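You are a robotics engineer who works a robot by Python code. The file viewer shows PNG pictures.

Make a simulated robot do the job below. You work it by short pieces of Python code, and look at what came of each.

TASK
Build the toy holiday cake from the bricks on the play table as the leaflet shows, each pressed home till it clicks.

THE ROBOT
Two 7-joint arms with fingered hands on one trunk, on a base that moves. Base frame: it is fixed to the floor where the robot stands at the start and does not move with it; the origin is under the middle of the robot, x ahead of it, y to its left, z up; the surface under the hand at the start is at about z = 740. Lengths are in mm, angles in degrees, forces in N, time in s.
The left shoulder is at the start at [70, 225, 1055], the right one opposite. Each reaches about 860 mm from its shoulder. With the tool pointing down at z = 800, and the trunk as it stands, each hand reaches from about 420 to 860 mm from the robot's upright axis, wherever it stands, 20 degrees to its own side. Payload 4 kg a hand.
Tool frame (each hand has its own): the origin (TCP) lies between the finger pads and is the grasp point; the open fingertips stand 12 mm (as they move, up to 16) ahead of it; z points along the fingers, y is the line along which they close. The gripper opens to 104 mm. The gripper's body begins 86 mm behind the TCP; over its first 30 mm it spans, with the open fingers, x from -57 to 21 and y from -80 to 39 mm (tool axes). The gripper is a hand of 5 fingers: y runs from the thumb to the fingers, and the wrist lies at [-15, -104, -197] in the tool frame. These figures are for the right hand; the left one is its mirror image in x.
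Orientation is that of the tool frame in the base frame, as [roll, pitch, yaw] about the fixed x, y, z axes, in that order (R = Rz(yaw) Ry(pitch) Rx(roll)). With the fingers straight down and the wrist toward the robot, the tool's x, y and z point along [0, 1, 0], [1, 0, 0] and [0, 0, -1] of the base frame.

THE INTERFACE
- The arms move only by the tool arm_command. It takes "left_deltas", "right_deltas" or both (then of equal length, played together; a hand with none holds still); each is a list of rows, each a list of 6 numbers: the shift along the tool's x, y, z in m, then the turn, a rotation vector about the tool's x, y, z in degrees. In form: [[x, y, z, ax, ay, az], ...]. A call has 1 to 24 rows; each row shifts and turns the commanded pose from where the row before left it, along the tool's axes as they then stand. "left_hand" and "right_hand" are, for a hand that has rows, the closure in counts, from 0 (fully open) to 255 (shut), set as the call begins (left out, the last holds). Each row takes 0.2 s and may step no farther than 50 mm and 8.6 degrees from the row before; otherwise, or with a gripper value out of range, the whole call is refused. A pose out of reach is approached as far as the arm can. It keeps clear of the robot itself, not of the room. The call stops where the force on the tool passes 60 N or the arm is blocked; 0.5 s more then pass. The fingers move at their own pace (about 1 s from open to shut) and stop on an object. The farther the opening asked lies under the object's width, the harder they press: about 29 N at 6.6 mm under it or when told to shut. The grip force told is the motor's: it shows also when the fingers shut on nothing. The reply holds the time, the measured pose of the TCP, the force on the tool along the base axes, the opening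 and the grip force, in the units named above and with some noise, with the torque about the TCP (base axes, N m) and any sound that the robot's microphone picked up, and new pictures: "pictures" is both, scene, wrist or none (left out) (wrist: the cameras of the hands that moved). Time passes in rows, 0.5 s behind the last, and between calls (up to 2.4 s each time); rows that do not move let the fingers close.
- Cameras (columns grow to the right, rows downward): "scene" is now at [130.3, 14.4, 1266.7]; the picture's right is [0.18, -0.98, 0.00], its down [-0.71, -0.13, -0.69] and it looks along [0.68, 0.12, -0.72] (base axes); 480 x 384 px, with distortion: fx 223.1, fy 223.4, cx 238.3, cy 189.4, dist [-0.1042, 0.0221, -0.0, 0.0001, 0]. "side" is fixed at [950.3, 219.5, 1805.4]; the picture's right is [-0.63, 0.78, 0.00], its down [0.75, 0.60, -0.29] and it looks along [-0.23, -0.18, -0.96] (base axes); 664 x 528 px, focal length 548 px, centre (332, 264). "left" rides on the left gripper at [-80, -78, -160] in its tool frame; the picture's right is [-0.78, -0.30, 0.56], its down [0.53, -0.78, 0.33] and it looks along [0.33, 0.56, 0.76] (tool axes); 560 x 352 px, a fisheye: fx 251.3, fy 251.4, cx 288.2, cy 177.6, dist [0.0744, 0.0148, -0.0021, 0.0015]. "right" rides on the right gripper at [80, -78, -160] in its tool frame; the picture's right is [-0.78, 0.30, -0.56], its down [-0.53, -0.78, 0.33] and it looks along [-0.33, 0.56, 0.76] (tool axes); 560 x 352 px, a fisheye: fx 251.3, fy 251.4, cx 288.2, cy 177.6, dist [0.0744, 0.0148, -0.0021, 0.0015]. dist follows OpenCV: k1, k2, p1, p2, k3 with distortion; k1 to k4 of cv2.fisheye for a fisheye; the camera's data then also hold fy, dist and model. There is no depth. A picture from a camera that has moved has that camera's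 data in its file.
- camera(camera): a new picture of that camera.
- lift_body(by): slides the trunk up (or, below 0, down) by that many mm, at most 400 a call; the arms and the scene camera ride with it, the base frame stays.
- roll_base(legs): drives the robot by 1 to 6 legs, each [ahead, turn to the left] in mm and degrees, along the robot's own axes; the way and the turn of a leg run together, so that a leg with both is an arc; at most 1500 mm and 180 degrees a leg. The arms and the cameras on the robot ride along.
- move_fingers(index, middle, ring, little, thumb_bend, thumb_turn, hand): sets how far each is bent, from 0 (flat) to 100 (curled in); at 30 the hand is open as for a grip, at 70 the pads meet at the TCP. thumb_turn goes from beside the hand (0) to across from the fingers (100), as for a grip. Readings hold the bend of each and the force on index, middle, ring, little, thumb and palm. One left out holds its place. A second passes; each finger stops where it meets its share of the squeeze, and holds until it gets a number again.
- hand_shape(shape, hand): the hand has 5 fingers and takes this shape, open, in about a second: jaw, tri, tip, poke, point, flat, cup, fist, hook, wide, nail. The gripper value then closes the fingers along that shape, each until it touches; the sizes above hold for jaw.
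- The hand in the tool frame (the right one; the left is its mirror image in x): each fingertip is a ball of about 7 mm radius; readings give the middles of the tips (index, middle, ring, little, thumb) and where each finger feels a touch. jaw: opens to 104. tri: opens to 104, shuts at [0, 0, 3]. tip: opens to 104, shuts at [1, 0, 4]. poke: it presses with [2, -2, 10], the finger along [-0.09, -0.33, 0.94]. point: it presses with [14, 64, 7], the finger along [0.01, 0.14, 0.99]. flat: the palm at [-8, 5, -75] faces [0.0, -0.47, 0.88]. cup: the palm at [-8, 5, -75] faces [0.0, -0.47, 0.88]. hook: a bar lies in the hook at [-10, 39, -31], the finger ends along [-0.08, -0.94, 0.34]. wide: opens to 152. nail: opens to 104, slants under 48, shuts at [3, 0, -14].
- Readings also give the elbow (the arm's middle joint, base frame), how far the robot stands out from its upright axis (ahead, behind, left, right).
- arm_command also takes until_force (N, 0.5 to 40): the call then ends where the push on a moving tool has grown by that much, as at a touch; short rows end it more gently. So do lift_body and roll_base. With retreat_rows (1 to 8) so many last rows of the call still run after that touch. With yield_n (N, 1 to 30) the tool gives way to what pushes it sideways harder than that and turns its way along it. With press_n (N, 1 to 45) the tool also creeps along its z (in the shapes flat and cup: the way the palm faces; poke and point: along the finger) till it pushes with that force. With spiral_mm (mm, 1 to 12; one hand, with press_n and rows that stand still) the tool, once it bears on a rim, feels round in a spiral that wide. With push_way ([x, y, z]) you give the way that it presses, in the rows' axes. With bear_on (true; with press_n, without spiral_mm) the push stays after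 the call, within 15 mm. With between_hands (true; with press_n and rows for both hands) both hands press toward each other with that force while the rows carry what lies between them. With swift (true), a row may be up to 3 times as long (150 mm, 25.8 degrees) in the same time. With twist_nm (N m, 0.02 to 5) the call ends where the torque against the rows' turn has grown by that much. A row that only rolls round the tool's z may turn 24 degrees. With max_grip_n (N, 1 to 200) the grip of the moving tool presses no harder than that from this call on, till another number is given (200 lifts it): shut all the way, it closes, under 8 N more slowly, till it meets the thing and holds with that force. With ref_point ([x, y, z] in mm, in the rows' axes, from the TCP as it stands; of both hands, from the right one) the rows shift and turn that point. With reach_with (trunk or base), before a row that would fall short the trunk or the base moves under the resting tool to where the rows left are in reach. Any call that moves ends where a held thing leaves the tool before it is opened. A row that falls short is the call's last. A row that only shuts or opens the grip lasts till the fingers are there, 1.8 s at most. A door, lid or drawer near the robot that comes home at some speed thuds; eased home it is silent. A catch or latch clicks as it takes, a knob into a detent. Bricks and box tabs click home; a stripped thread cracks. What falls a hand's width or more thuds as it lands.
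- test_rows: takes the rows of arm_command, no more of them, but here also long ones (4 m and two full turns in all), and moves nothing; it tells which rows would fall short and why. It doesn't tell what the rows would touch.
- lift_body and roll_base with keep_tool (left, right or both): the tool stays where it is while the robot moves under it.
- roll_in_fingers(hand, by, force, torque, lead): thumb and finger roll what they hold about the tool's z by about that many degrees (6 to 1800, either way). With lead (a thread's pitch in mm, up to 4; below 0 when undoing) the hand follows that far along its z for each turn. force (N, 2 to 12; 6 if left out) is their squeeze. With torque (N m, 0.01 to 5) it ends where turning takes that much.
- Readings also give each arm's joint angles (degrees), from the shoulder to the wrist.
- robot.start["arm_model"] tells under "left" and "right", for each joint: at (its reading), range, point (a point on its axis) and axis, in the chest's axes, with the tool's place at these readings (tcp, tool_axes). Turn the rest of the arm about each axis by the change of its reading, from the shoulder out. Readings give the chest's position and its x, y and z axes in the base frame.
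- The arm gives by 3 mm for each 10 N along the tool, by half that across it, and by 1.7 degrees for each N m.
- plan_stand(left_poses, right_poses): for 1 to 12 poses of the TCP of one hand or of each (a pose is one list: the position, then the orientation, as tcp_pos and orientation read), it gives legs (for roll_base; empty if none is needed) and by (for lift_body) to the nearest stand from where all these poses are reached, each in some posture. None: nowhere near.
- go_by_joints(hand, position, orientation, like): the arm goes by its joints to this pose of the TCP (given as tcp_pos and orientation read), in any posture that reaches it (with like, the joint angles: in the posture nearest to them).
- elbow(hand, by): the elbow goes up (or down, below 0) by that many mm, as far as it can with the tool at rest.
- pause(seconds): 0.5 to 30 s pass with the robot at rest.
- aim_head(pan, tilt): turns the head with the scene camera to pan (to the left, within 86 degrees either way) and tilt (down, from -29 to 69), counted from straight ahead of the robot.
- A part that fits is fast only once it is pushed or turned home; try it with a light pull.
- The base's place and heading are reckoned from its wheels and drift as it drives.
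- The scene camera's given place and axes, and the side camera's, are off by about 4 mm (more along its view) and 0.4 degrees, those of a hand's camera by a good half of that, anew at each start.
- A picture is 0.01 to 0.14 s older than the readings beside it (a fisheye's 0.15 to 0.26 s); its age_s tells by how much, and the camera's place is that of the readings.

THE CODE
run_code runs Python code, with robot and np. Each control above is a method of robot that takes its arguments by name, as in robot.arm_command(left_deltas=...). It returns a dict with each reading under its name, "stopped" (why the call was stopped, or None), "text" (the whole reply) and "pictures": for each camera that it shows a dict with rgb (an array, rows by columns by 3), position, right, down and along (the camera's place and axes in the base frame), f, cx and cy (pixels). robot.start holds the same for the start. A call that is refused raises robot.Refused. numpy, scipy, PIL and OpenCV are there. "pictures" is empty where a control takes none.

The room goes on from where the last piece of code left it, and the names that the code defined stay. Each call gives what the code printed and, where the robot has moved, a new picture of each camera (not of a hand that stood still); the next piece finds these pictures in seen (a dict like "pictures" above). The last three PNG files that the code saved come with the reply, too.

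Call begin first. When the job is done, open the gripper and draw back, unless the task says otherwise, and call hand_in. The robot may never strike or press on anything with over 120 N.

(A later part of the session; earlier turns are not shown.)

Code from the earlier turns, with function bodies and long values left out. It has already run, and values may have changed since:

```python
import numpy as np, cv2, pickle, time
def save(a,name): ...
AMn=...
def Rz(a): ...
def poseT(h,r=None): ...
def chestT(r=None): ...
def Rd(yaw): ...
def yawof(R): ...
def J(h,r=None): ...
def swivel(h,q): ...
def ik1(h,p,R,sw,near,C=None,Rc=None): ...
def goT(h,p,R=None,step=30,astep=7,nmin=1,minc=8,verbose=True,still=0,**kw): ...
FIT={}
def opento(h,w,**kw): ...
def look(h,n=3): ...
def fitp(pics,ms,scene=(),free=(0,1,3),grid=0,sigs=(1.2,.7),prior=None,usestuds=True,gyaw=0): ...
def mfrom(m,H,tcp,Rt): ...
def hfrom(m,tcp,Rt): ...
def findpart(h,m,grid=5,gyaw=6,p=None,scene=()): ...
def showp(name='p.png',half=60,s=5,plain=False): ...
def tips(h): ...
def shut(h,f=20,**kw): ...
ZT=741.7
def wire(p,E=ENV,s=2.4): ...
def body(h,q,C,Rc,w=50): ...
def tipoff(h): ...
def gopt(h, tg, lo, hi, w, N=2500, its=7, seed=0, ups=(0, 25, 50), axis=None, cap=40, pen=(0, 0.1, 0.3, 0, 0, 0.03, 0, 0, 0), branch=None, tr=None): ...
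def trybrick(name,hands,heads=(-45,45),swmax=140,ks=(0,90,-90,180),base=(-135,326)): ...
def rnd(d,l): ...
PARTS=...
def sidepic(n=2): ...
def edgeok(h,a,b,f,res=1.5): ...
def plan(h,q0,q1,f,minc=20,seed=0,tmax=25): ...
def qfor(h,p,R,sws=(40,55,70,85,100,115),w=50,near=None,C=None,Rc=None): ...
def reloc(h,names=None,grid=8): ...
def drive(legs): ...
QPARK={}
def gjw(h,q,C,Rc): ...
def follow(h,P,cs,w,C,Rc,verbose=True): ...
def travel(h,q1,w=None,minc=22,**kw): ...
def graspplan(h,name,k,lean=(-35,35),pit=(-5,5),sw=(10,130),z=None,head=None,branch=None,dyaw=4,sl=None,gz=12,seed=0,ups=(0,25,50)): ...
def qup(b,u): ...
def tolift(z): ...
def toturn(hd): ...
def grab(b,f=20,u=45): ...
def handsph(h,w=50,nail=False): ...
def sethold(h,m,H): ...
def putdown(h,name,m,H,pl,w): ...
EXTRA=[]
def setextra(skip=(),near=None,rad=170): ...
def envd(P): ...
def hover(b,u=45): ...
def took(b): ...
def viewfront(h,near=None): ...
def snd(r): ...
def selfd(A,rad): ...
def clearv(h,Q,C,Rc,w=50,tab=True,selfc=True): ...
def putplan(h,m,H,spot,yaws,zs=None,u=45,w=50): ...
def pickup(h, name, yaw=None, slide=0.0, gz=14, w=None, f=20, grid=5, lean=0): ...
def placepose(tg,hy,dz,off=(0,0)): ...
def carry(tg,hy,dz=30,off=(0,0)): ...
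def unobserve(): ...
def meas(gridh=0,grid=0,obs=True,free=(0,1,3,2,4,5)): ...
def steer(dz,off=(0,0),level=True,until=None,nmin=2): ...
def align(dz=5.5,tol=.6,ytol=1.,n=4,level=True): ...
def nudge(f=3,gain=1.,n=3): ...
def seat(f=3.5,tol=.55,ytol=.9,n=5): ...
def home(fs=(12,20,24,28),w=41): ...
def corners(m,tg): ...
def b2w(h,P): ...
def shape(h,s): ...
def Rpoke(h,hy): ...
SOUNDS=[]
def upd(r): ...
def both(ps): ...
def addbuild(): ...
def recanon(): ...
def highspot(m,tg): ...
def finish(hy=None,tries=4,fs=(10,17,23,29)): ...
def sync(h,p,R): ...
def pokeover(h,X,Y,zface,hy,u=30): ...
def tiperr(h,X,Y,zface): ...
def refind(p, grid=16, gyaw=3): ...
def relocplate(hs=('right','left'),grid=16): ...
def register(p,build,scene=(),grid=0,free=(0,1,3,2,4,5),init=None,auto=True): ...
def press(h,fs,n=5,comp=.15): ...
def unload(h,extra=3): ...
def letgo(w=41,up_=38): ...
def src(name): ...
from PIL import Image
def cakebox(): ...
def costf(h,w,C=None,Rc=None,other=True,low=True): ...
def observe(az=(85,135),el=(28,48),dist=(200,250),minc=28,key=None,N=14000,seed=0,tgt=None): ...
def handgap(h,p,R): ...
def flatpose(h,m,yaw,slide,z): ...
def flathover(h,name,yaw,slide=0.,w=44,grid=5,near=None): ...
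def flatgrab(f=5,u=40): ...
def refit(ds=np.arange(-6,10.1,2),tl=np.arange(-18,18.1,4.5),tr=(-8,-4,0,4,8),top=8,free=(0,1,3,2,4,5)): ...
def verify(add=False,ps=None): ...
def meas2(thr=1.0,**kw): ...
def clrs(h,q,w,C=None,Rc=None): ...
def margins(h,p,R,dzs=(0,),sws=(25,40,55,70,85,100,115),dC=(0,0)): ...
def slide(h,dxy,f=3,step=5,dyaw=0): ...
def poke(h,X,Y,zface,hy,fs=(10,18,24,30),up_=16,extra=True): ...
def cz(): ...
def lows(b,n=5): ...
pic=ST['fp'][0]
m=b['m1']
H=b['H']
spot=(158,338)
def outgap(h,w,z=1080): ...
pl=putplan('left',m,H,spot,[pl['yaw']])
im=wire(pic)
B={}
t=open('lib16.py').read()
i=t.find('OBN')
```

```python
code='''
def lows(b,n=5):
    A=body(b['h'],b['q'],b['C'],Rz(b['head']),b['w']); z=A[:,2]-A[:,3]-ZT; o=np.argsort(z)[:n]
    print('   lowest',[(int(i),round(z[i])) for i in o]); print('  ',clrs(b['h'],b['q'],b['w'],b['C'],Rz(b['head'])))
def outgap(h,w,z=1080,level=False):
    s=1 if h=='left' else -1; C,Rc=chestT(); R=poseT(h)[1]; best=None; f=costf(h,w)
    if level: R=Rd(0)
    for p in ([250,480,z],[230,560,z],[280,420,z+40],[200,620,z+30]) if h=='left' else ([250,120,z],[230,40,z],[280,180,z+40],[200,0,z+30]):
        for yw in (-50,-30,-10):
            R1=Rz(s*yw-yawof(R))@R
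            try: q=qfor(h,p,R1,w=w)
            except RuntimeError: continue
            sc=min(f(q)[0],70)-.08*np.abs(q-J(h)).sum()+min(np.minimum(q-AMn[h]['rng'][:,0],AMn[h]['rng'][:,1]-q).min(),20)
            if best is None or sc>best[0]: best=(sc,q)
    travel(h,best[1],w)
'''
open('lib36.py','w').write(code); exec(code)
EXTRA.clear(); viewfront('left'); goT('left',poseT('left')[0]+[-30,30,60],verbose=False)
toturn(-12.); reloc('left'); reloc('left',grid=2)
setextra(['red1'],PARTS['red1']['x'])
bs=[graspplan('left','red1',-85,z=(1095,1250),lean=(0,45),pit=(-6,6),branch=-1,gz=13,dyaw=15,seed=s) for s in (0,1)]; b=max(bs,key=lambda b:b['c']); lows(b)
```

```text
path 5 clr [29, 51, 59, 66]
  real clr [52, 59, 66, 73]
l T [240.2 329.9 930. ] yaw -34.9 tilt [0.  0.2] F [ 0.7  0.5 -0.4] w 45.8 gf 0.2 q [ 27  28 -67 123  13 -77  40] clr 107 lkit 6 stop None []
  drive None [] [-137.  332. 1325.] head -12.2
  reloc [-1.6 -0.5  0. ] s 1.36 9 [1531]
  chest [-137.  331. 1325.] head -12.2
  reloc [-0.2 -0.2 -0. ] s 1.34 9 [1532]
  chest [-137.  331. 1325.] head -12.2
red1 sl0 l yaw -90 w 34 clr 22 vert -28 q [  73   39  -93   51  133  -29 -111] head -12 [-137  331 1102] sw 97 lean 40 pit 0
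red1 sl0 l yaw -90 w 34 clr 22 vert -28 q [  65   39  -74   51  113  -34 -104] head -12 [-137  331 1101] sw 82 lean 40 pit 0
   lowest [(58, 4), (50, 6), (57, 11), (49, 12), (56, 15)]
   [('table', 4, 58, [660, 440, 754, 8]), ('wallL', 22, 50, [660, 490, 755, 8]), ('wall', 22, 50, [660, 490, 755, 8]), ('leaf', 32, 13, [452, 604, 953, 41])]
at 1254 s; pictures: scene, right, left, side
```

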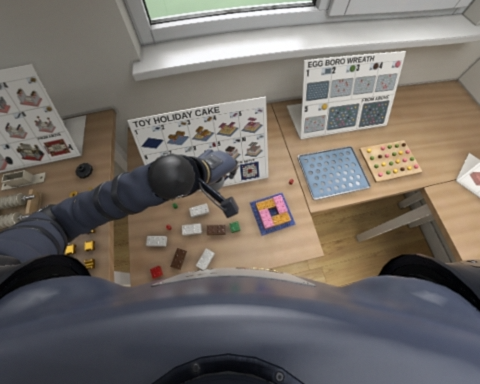

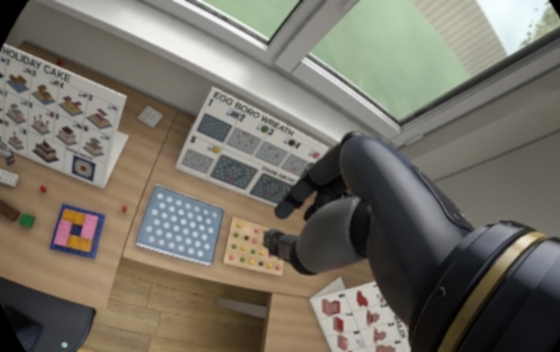

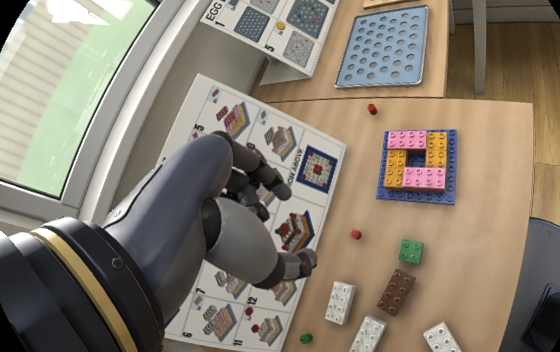

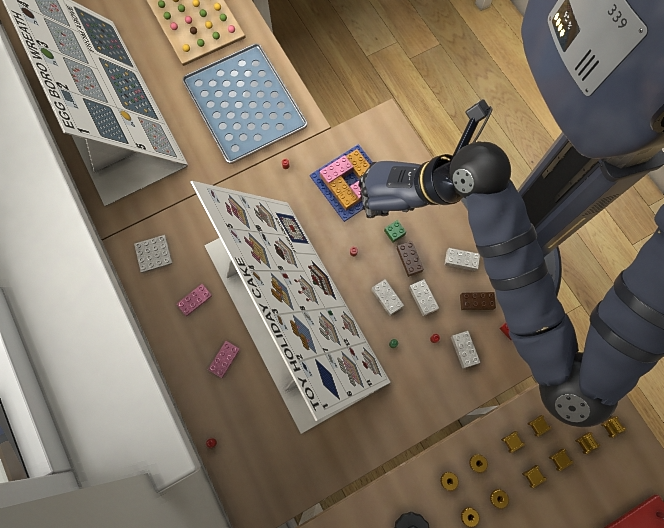

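```python
opento('left',34); travel('left',QPARK['left'],34); tolift(b['C'][2]); print(chestT()[0]); m1=hover(b,u=40)
```

```text
path 12 clr [61, 96, 102, 92, 91, 91, 112, 157, 208, 234, 229]
  real clr [95, 92, 239, 229]
l T [ 336.3  628.4 1366.7] yaw -12.0 tilt [ 0.1 -0.2] F [-0.1 -0.8 -0.2] w 32.6 gf 0.1 q [ 13 102  27 116 101 -88  31] clr 304 wallL 54 stop None []
[-135.23  331.86 1104.7 ]
  path 19 clr [130, 124, 118, 110, 101, 92, 83, 74, 63, 54, 46, 42, 38, 37, 37, 43, 38, 22]
   step 8 [] F 1.1 [-12.  -1.  13.  -0.  -1.  -1.   1.] dz chest -1
   step 9 [] F 0.5 [-16.  -2.  17.   0.  -2.  -1.   0.] dz chest 9
   step 11 [] F 0.7 [-9. -1.  8.  0. -0.  1. -2.] dz chest 21
   step 15 [] F 0.5 [-7. -2.  8. -2. -4. -1. -1.] dz chest 24
   step 18 [] F 0.6 [-7. -2. 10. -4. -6. -2. -1.] dz chest 24
  real clr [126, 68, 60, 64, 55, 57, 47, 45, 43, 46, 37, 22]
l T [659.  466.7 796.8] yaw -89.9 tilt [-0.2 39.4] F [ 0.6 -0.1 -0.1] w 32.6 gf 0.0 q [  70   40  -84   53  121  -32 -104] clr 22 wall 50 stop None []
  part [661.1 464.1 741.7   0. ] moved [ 0.6 -0.9  0. ] s 1.0 [70]
at 1277 s; pictures: scene, right, left, side, p.png
```

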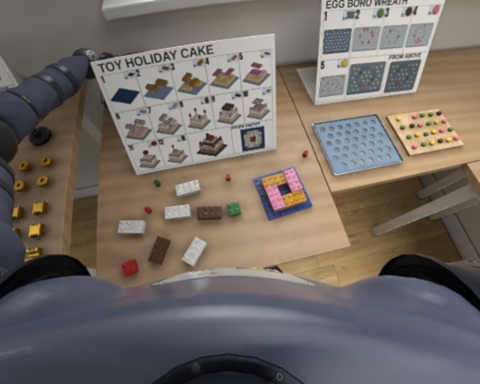

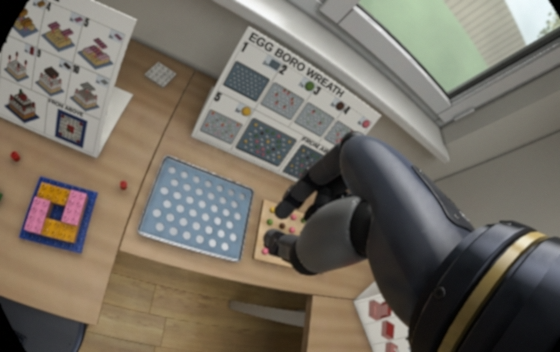

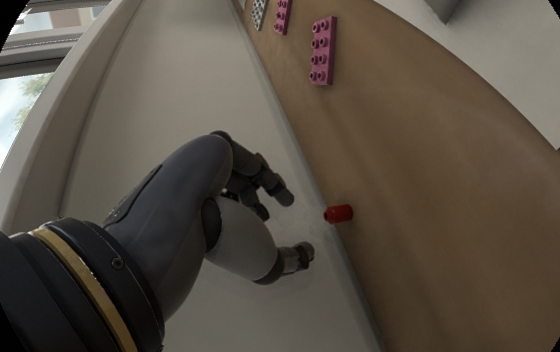

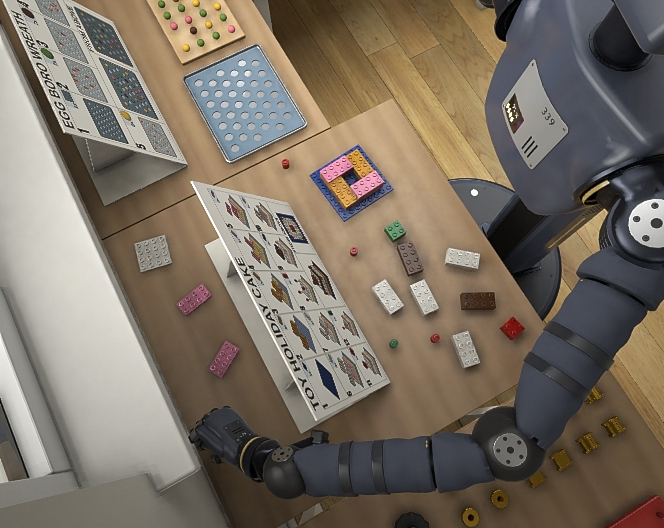

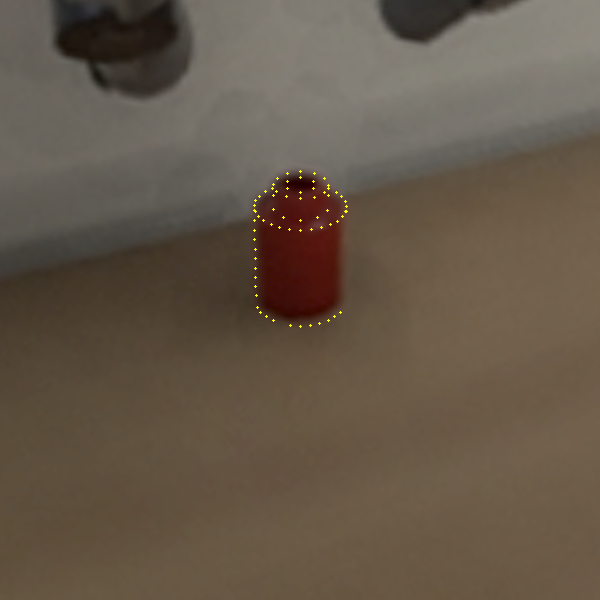

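```python
print(tips('left')); b['p']=b['p']-b['R']@(tips('left').mean(0)-tipoff('left'))*[1,1,0]
grab(b,f=14,u=35)
```

```text
[[  0.4  23.8   4.3]
 [  0.3 -24.6   3.3]]
l T [657.7 464.1 757.2] yaw -90.0 tilt [-0.1 39.2] F [-1.1 -0.5 -0.7] w 32.6 gf 0.1 q [  66   37  -81   48  122  -32 -109] clr 22 wall 34 stop None []
l T [657.7 464.3 757.1] yaw -90.0 tilt [-0.1 39.3] F [-0.2 -0.1  0.2] w 9.7 gf 6.0 q [  66   37  -81   48  122  -32 -109] clr 22 wall 34 stop None []
  tips [[-2.3, 5.4, 2.3], [0.2, -6.8, 0.9]] [0.0, 0.0, 0.0, 0.0, 0.0, 0.0]
l T [657.  462.2 755.7] yaw -90.0 tilt [-0.1 39.3] F [-0.6 -0.4  0.2] w 0.0 gf 8.8 q [  66   37  -81   48  122  -32 -109] clr 22 wall 34 stop stopped in row 1 (left hand): the held thing left the tool; the commanded pose is now the measured one []
Traceback (most recent call last):
  File "code144", line 2, in <module>
    grab(b,f=14,u=35)
    ~~~~^^^^^^^^^^^^^
RuntimeError: stopped stopped in row 1 (left hand): the held thing left the tool; the commanded pose is now the measured one
at 1282 s; pictures: scene, left, side
```

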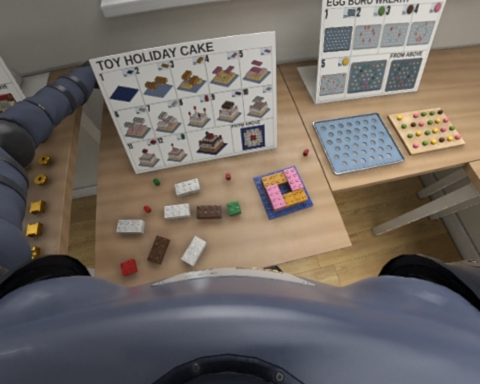

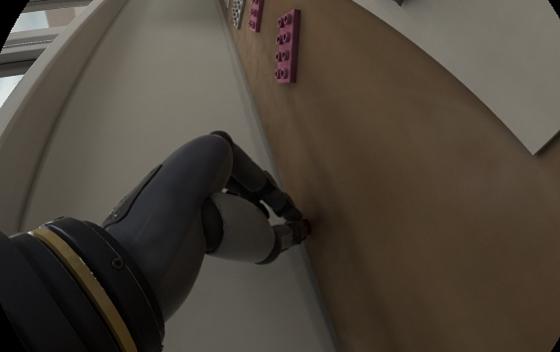

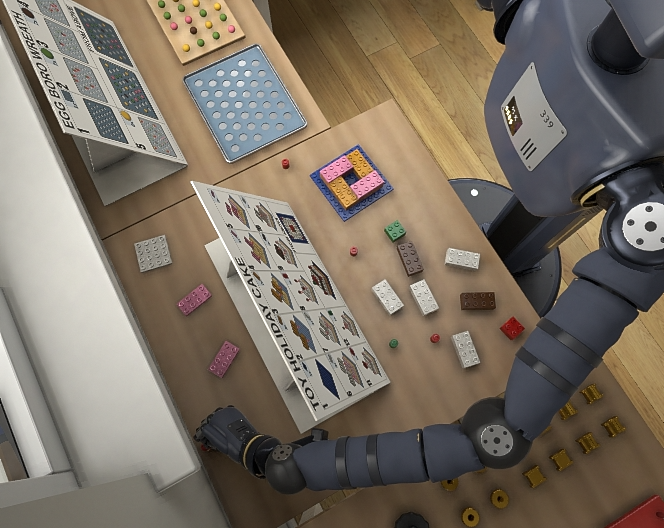

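```python
print(SOUNDS[-2:]); p,R=poseT('left'); goT('left',p+[-14,0,12],R,step=5,verbose=False); opento('left',34); goT('left',p+[-8,0,36],R,step=6)
pic=look('left',2); save(np.array(Image.fromarray(pic['rgb'][130:290,220:420]).resize((1000,800),Image.BICUBIC)),'a.png')
sp=sidepic(); save(np.array(Image.fromarray(sp['rgb'][400:480,160:260]).resize((1000,800),Image.BICUBIC)),'b.png')
```

```text
[(943.6, 'heard: click'), (1082.4, 'heard: click')]
l T [648.3 462.5 792.6] yaw -90.0 tilt [ 0.1 39.3] F [0.2 0.4 0.3] w 33.9 gf 0.0 q [  70   42  -84   58  117  -31 -100] clr 25 leaf 14 stop None []
at 1287 s; pictures: scene, left, side, a.png, b.png
```

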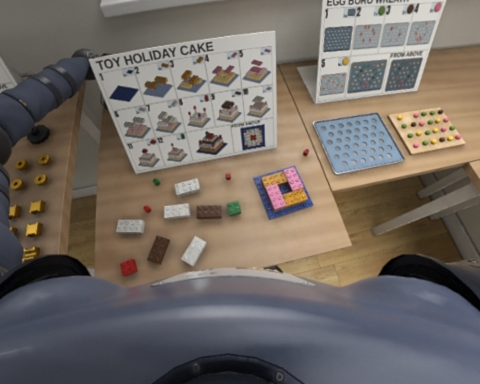

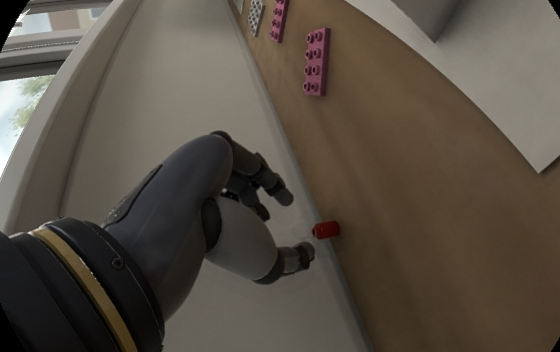

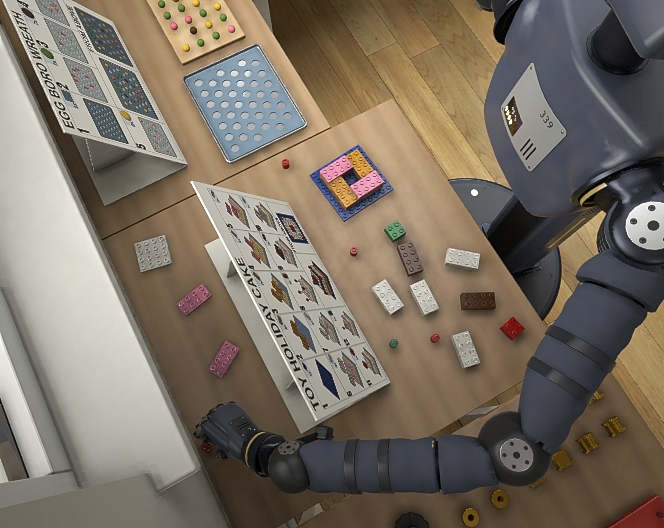

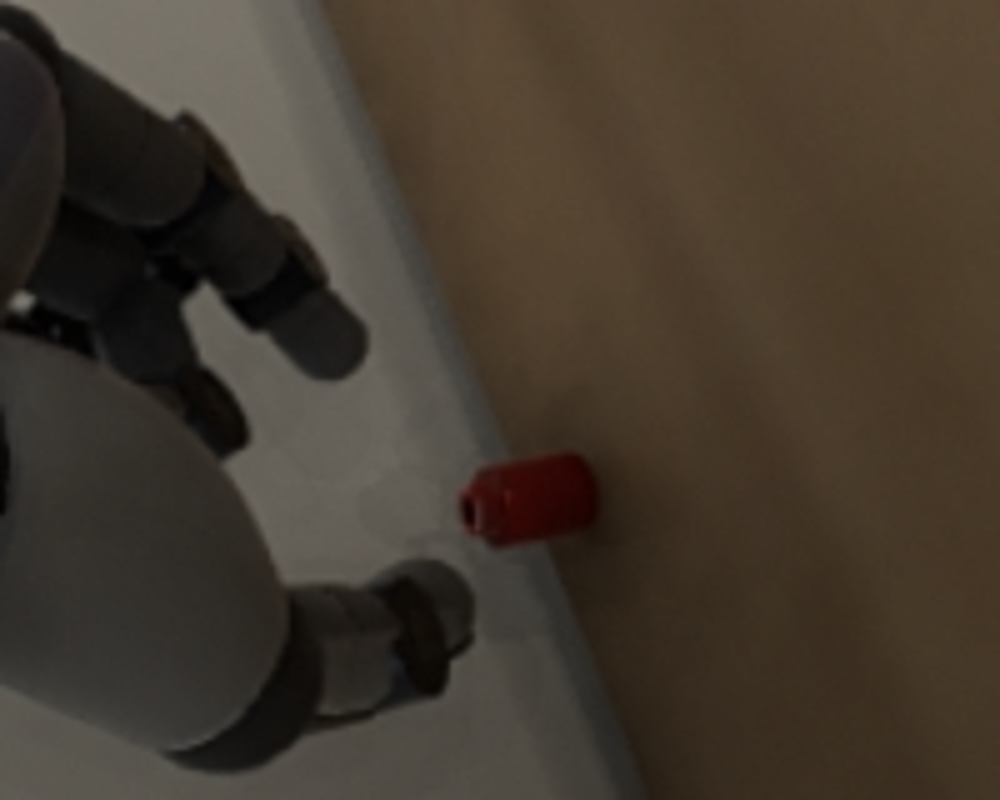

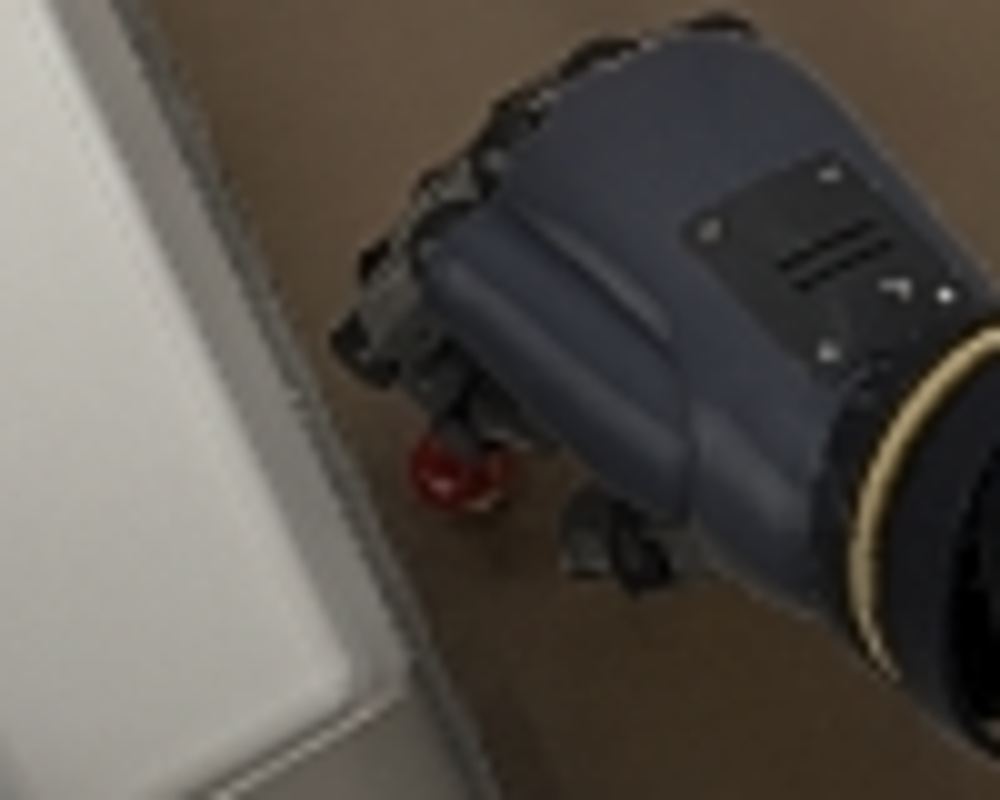

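```python
m=dict(PARTS['red1'],x=np.r_[674,466,ZT,0,0,0]); m1,p=findpart('left',m,grid=6); showp()
ms=fitp([sp],dict(m,x=np.r_[669,471,ZT,0,0,0]),free=(0,1),grid=5); print(np.round(ms['x'][:2],1),FIT['s'])
# wall distance: table back edge and other lines in this picture
save(wire(p),'a.png')
C,Rc=chestT(); R=b['R']
for dd in (0,4):
    pp=np.r_[m1['x'][:2],ZT+12]+[dd,0,0]-R@np.array([-.8,-.6,3.6]); q,mg=ik1('left',pp,R,swivel('left',J('left')),J('left')); print(np.round(pp,1),round(mg),np.round(q),clrs('left',q,30))
```

```text
part [670.9 465.1 741.7   0. ] moved [-3.1 -0.9  0. ] s 1.0 [70]
[672.5 469.3] 0.71
[669.2 464.5 757. ] 35 [  68.   35.  -84.   43.  129.  -33. -115.] [('table', 4, 58, [670, 442, 754, 8]), ('wallL', 12, 50, [670, 488, 755, 8]), ('wall', 12, 50, [670, 488, 755, 8]), ('leaf', 26, 13, [460, 596, 951, 41])]
[673.2 464.5 757. ] 34 [  68.   34.  -84.   41.  130.  -33. -116.] [('table', 4, 58, [674, 442, 754, 8]), ('wallL', 8, 50, [674, 488, 755, 8]), ('wall', 8, 50, [674, 488, 755, 8]), ('leaf', 24, 13, [464, 594, 951, 41])]
at 1287 s; pictures: scene, side, p.png, a.png
```

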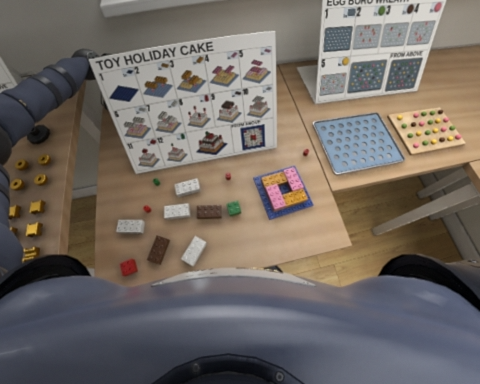

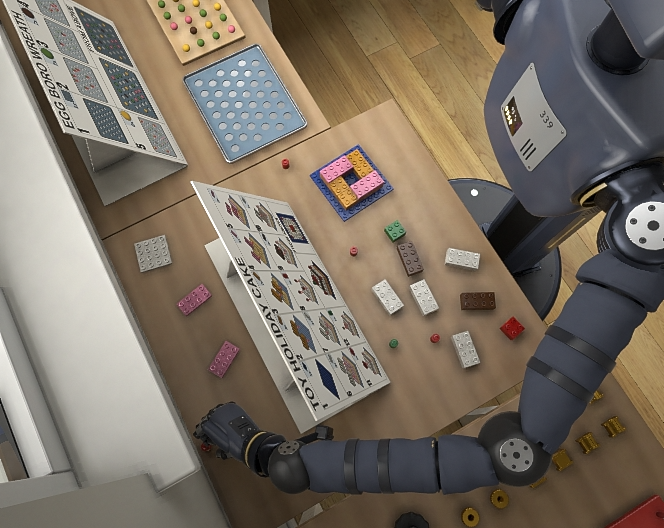

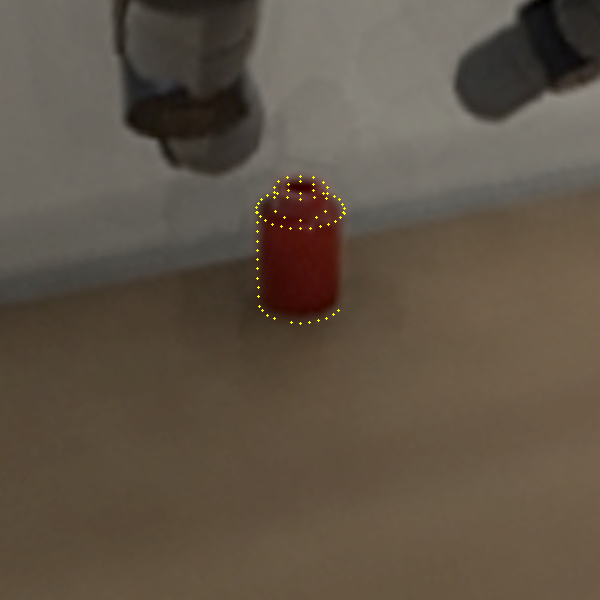

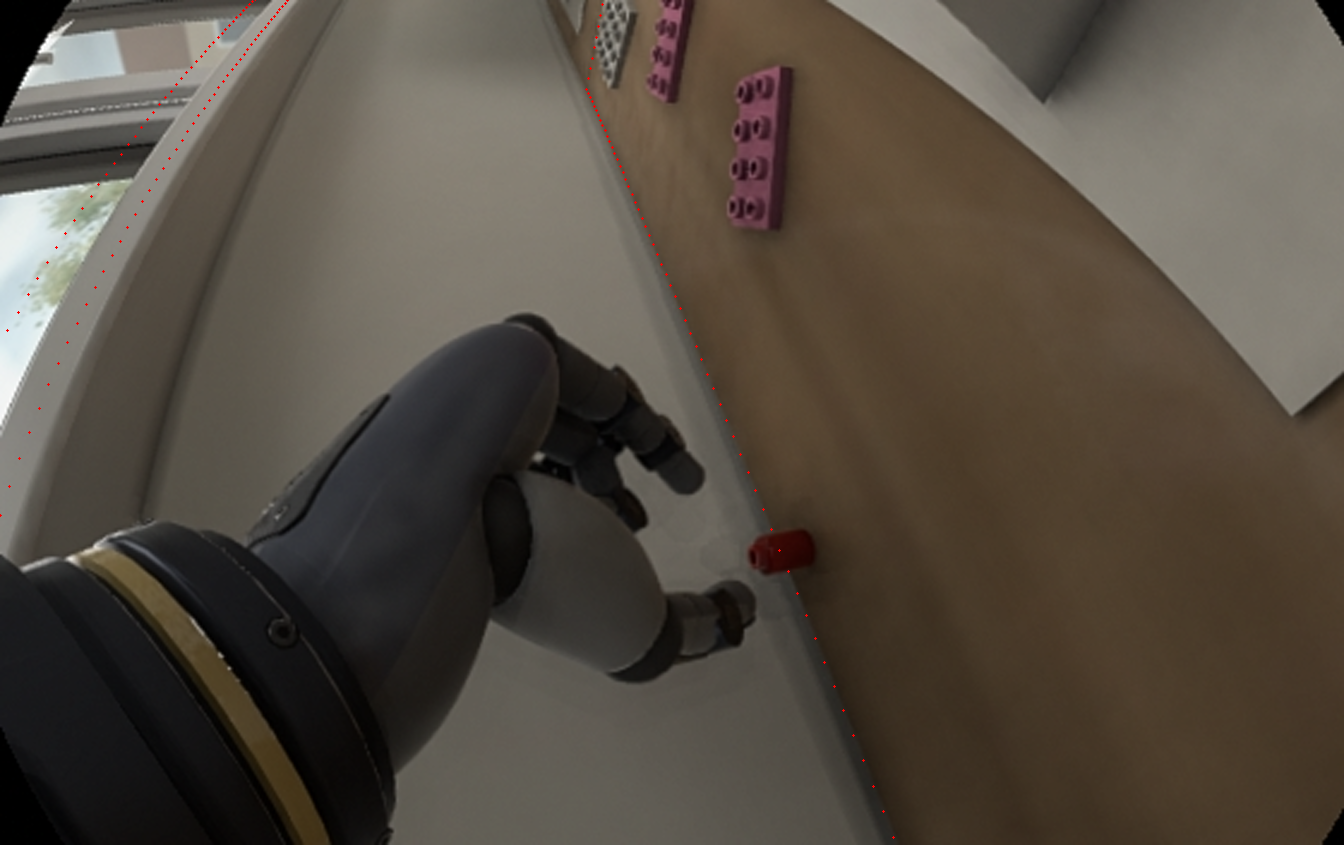

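```python
h='left'; R=b['R']; rc=np.array([672.,465.1,ZT+11.5]); opento(h,32)
pp=rc+[5,0,0]-R@np.array([-.8,-.6,3.6])
goT(h,pp+[0,0,30],R,step=5,until_force=2,minc=3,verbose=False); r=goT(h,pp,R,step=4,until_force=2,minc=3)
def tipw(h): p,R=poseT(h); return p+tips(h)@R.T
print(np.round(tipw(h),1))
sp=sidepic(); im=np.array(Image.fromarray(sp['rgb'][420:470,180:240]).resize((900,750),Image.LANCZOS)).astype(float); save(np.clip(im*2.2,0,255).astype(np.uint8),'b.png')
pic=look('left',2); save(np.clip(np.array(Image.fromarray(pic['rgb'][160:280,240:380]).resize((840,720),Image.BICUBIC))*1.8,0,255).astype(np.uint8),'a.png')
```

```text
l T [674.6 464.3 755.6] yaw -90.0 tilt [-0.2 39.6] F [-0.1  0.8  0.3] w 32.2 gf 0.1 q [  65   33  -75   39  122  -36 -115] clr 6 wall 50 stop None []
[[676.6 441.1 753.1]
 [676.8 488.  752.9]]
at 1292 s; pictures: scene, left, side, b.png, a.png
```

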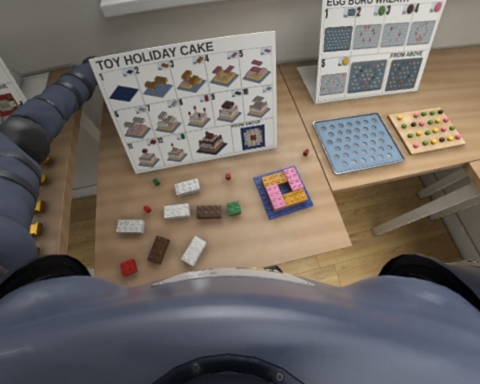

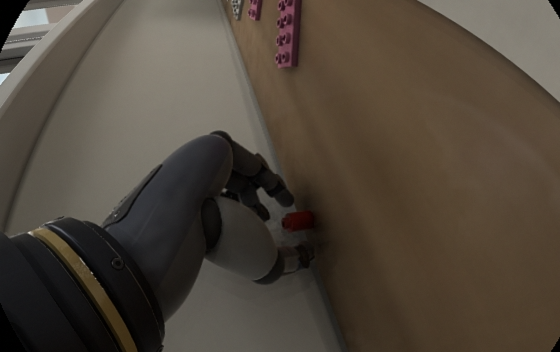

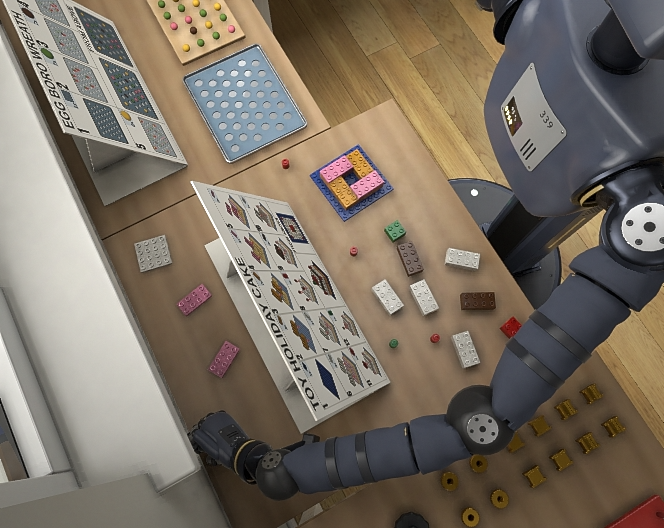

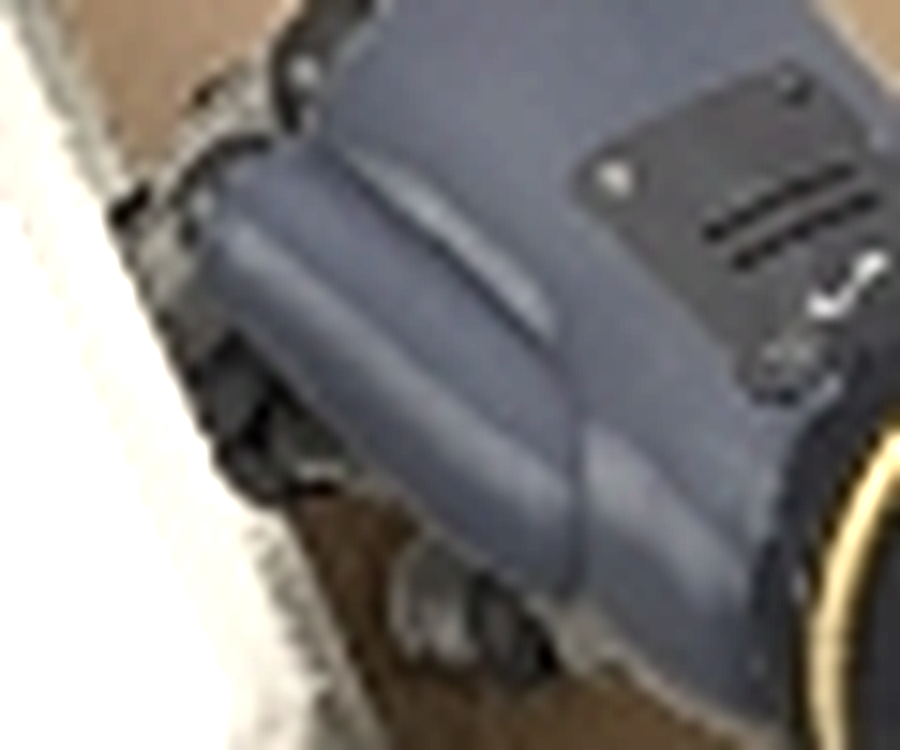

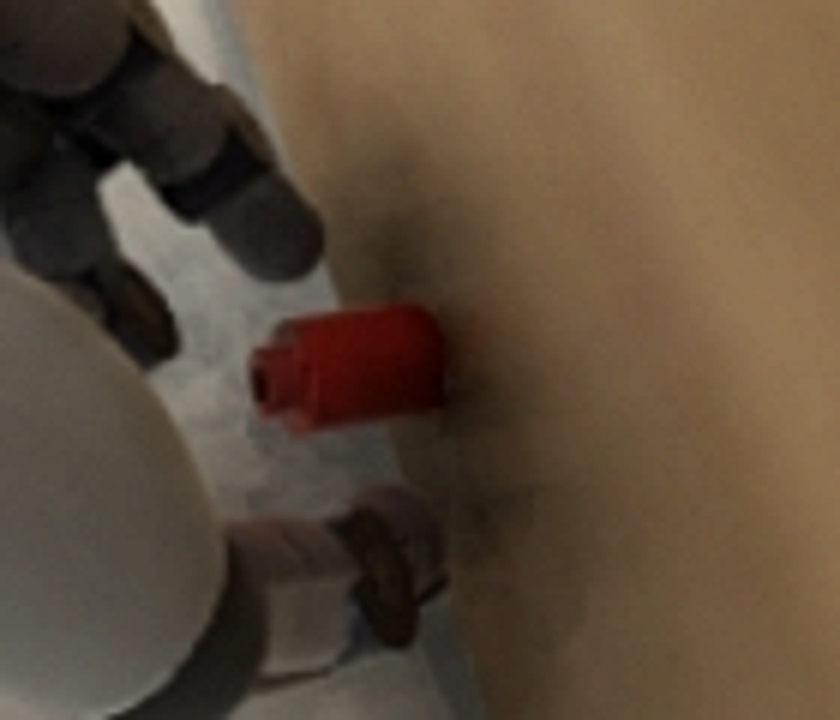

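```python
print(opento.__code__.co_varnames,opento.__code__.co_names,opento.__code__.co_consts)
h='left'; upd(robot.arm_command(left_deltas=[[0.]*6],max_grip_n=4))
opento(h,20); print(np.round(tipw(h),1)); r=opento(h,10); print(np.round(tipw(h),1),r['left_finger forces'],r['left_grip_width'])
pic=look('left',2); save(np.clip(np.array(Image.fromarray(pic['rgb'][160:280,240:380]).resize((840,720),Image.BICUBIC))*1.8,0,255).astype(np.uint8),'a.png')
C,Rc=chestT(); p,R=poseT(h)
for dd in ([-15,10,0],[-30,25,0],[-40,45,0]):
    q,mg=ik1(h,p+dd,R,swivel(h,J(h)),J(h)); print(dd,round(mg),[k[:2] for k in clrs(h,q,20)])
```

```text
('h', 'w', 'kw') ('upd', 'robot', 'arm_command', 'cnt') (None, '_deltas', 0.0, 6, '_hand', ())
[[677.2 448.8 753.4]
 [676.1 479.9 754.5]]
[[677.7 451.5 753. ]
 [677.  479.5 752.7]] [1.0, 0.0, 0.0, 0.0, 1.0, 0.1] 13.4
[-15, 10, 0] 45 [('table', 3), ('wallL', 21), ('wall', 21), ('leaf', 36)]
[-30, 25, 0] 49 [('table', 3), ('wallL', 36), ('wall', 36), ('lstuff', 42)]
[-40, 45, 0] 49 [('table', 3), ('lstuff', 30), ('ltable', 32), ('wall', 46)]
at 1295 s; pictures: scene, left, side, a.png
```

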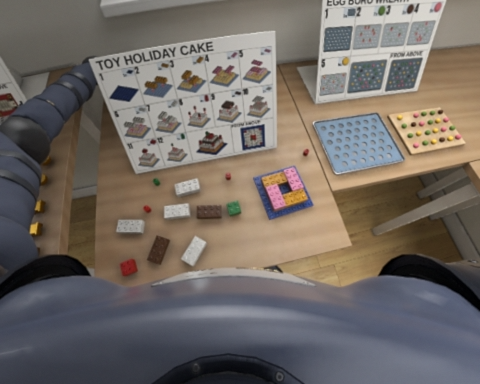

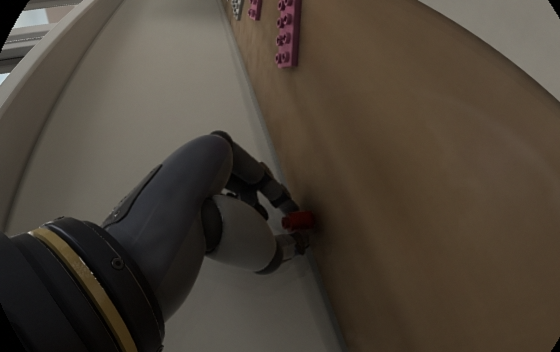

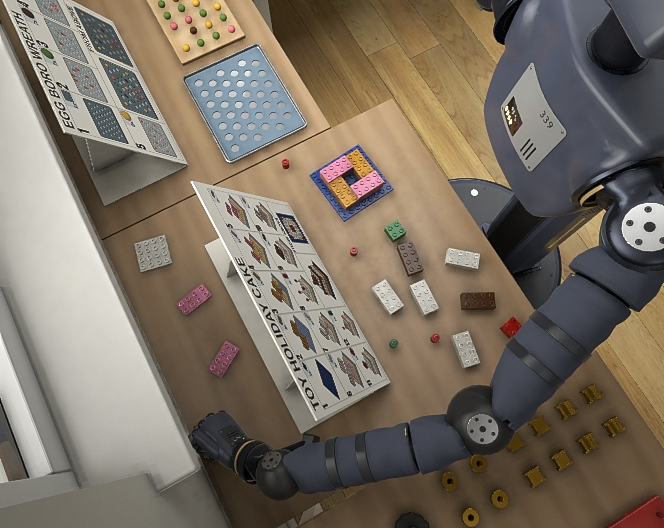

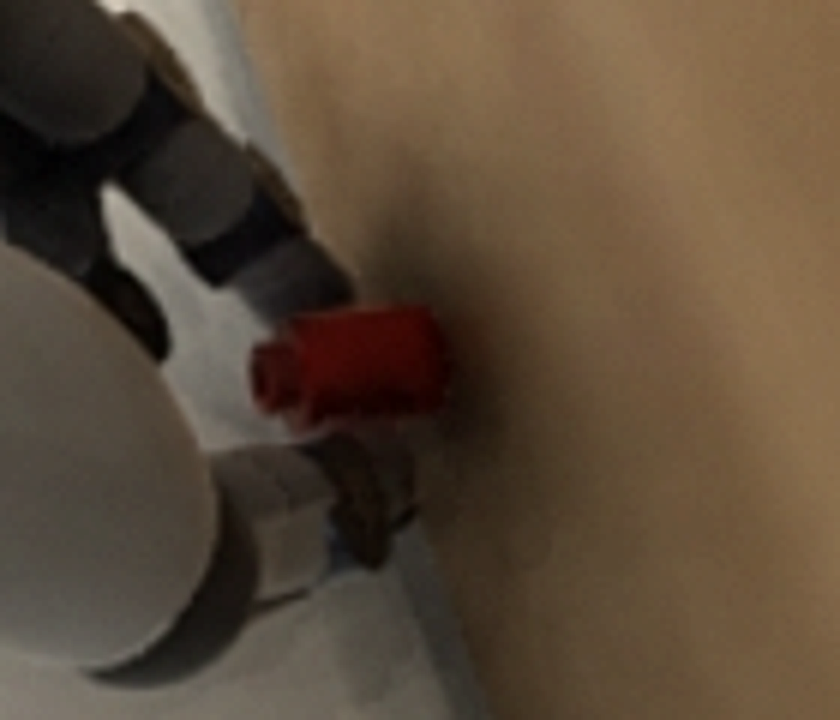

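```python
h='left'; p,R=poseT(h); r=goT(h,p+[-15,3,.5],R,step=2.5,minc=3); print(r['left_finger forces'],r['left_grip_width'])
r=goT(h,p+[-40,24,.5],R,step=3,minc=3); print(r['left_finger forces'],r['left_grip_width'],np.round(tipw(h),1))
pic=look('left',2); save(np.clip(np.array(Image.fromarray(pic['rgb'][160:280,240:380]).resize((840,720),Image.BICUBIC))*1.8,0,255).astype(np.uint8),'a.png')
```

```text
l T [659.6 467.8 757.8] yaw -90.0 tilt [-0.2 39.6] F [-0.2  0.7 -0.4] w 13.2 gf 3.8 q [  64   38  -77   48  120  -33 -109] clr 22 wall 50 stop None []
[3.7, 0.0, 0.1, 0.0, 3.7, 0.1] 13.2
l T [633.2 487.8 756.6] yaw -89.9 tilt [-0.3 39.7] F [0.3 0.5 1.3] w 13.3 gf 4.3 q [  64   44  -80   58  120  -29 -107] clr 44 lstuff 13 stop None []
[3.7, 0.0, 0.0, 0.0, 3.6, 0.0] 13.3 [[634.9 475.9 753.1]
 [633.8 502.2 753.3]]
at 1300 s; pictures: scene, left, side, a.png
```

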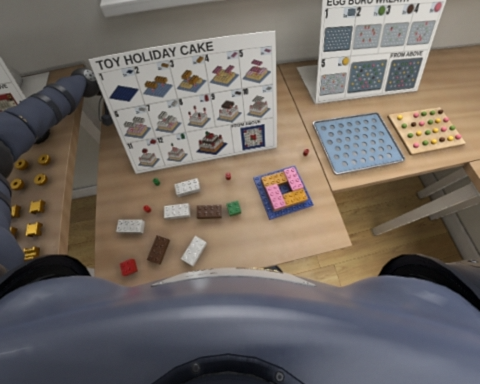

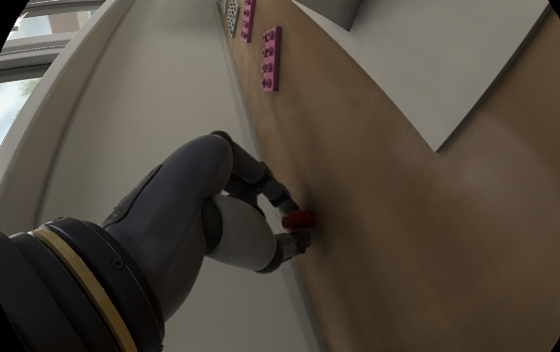

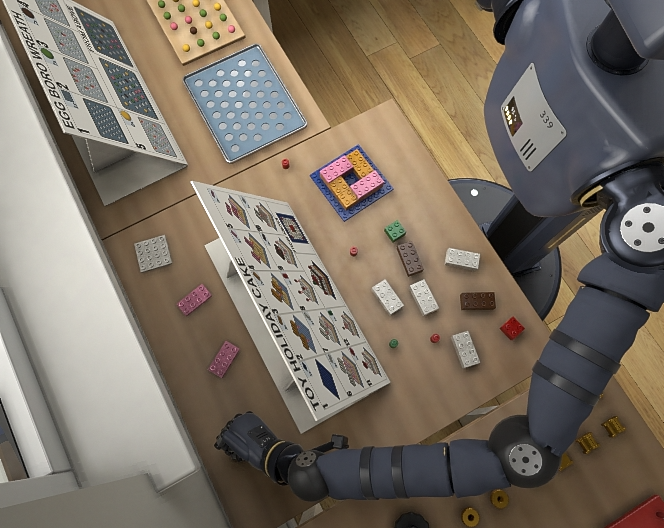

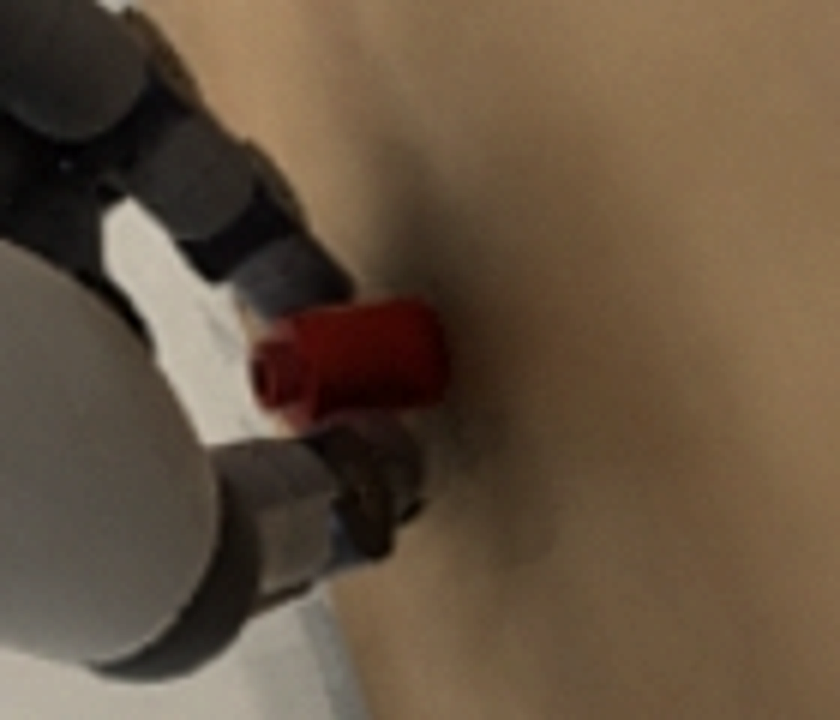

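```python
h='left'; p,R=poseT(h); goT(h,p+[0,0,-.7],R,step=1,until_force=1.5,minc=3,verbose=False); opento(h,26); p,R=poseT(h)
goT(h,p+[-3.5,0,.8],R,step=1.5,minc=3,verbose=False)
pic=look('left',2); a=np.clip(np.array(Image.fromarray(pic['rgb'][160:280,240:380]).resize((700,600),Image.BICUBIC))*1.8,0,255).astype(np.uint8)
m1=fitp([pic],dict(PARTS['red1'],x=np.r_[629,489,ZT,0,0,0]),free=(0,1),grid=4); print(np.round(m1['x'][:2],1),FIT['s'],np.round(tipw(h),1))
opento(h,19); r=shut(h,4,n=6); print(np.round(tipw(h),1))
pic=look('left',2); save(np.hstack([a,np.clip(np.array(Image.fromarray(pic['rgb'][160:280,240:380]).resize((700,600),Image.BICUBIC))*1.8,0,255).astype(np.uint8)]),'a.png')
```

```text
[630.5 487.5] 1.0 [[633.1 466.7 753.2]
 [632.2 508.  753.6]]
l T [630.6 486.7 756.3] yaw -90.0 tilt [-0.2 39.6] F [-0.2 -0.1  0.5] w 7.3 gf 3.5 q [  64   45  -81   59  120  -29 -106] clr 44 lstuff 13 stop None []
  tips [[-0.6, 12.2, 4.5], [0.4, -14.2, 2.7]] [5.1, 0.1, 0.0, 0.0, 5.1, 0.1]
[[633.1 474.5 752.5]
 [632.7 500.9 754.4]]
at 1307 s; pictures: scene, left, side, a.png
```

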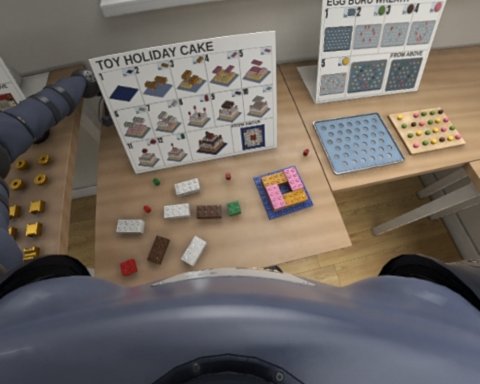

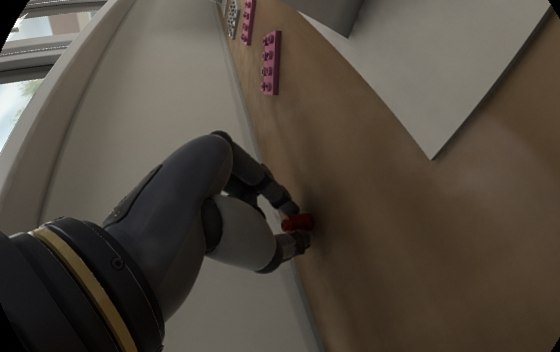

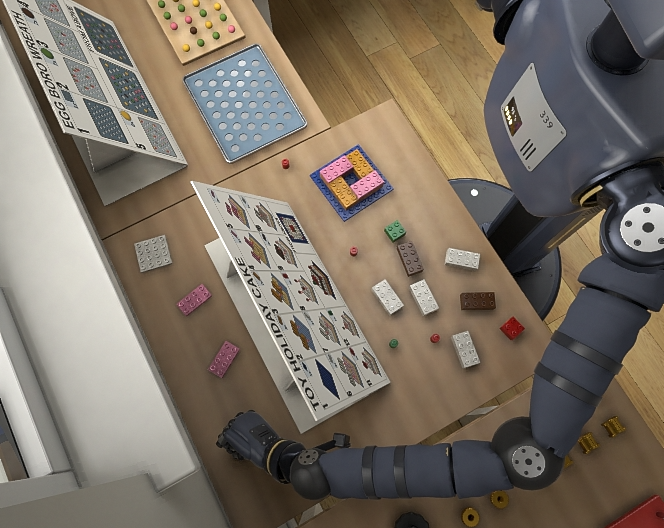

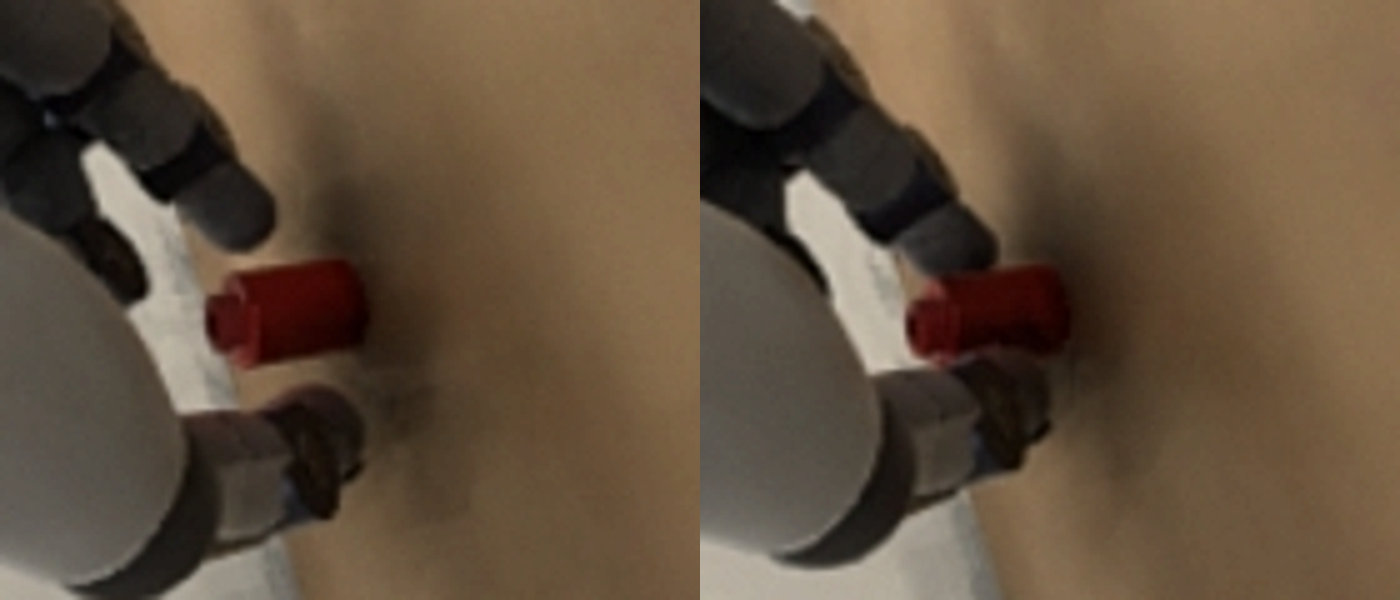

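```python
h='left'; m=m1; H=hfrom(m,*poseT(h)); r=goT(h,poseT(h)[0]+[0,0,25],step=5,minc=6); print(r['left_finger forces'],r['left_grip_width'])
sethold(h,m,H); del PARTS['red1']
pic=look('left',2); mm,_=findpart(h,mfrom(m,H,pic['tcp'],pic['Rt']),grid=2.5,p=pic); showp()
for spot in [(265,545),(285,580),(300,600)]:
    setextra([],np.r_[spot,0])
    try: putplan('left',m,H,spot,list(range(-30,130,15)),zs=[chestT()[0][2],1200,1300],w=26,u=35)
    except Exception as e: print(spot,e)
```

```text
l T [629.5 486.9 781.5] yaw -90.0 tilt [-0.2 39.6] F [ 0.2 -0.1 -0.7] w 7.3 gf 3.9 q [ 68  48 -83  64 117 -30 -99] clr 43 leaf 15 stop None []
[5.1, 0.1, 0.1, 0.0, 5.1, 0.0] 7.3
  part [632.9 488.4 767.    0. ] moved [3.4 0.5 0. ] s 1.06 [31]
  put (265, 545) yaw 30 hand yaw -60 z 1300 clr 25 mg 27 [  15.   66.  -84.  116.  137.   50. -124.]
  put (285, 580) yaw 30 hand yaw -60 z 1300 clr 24 mg 28 [  -2.   68.  -63.  113.  136.   39. -126.]
  put (300, 600) yaw 45 hand yaw -45 z 1300 clr 25 mg 19 [  17.   67.  -82.  112.  145.   56. -118.]
at 1309 s; pictures: scene, left, side, p.png
```

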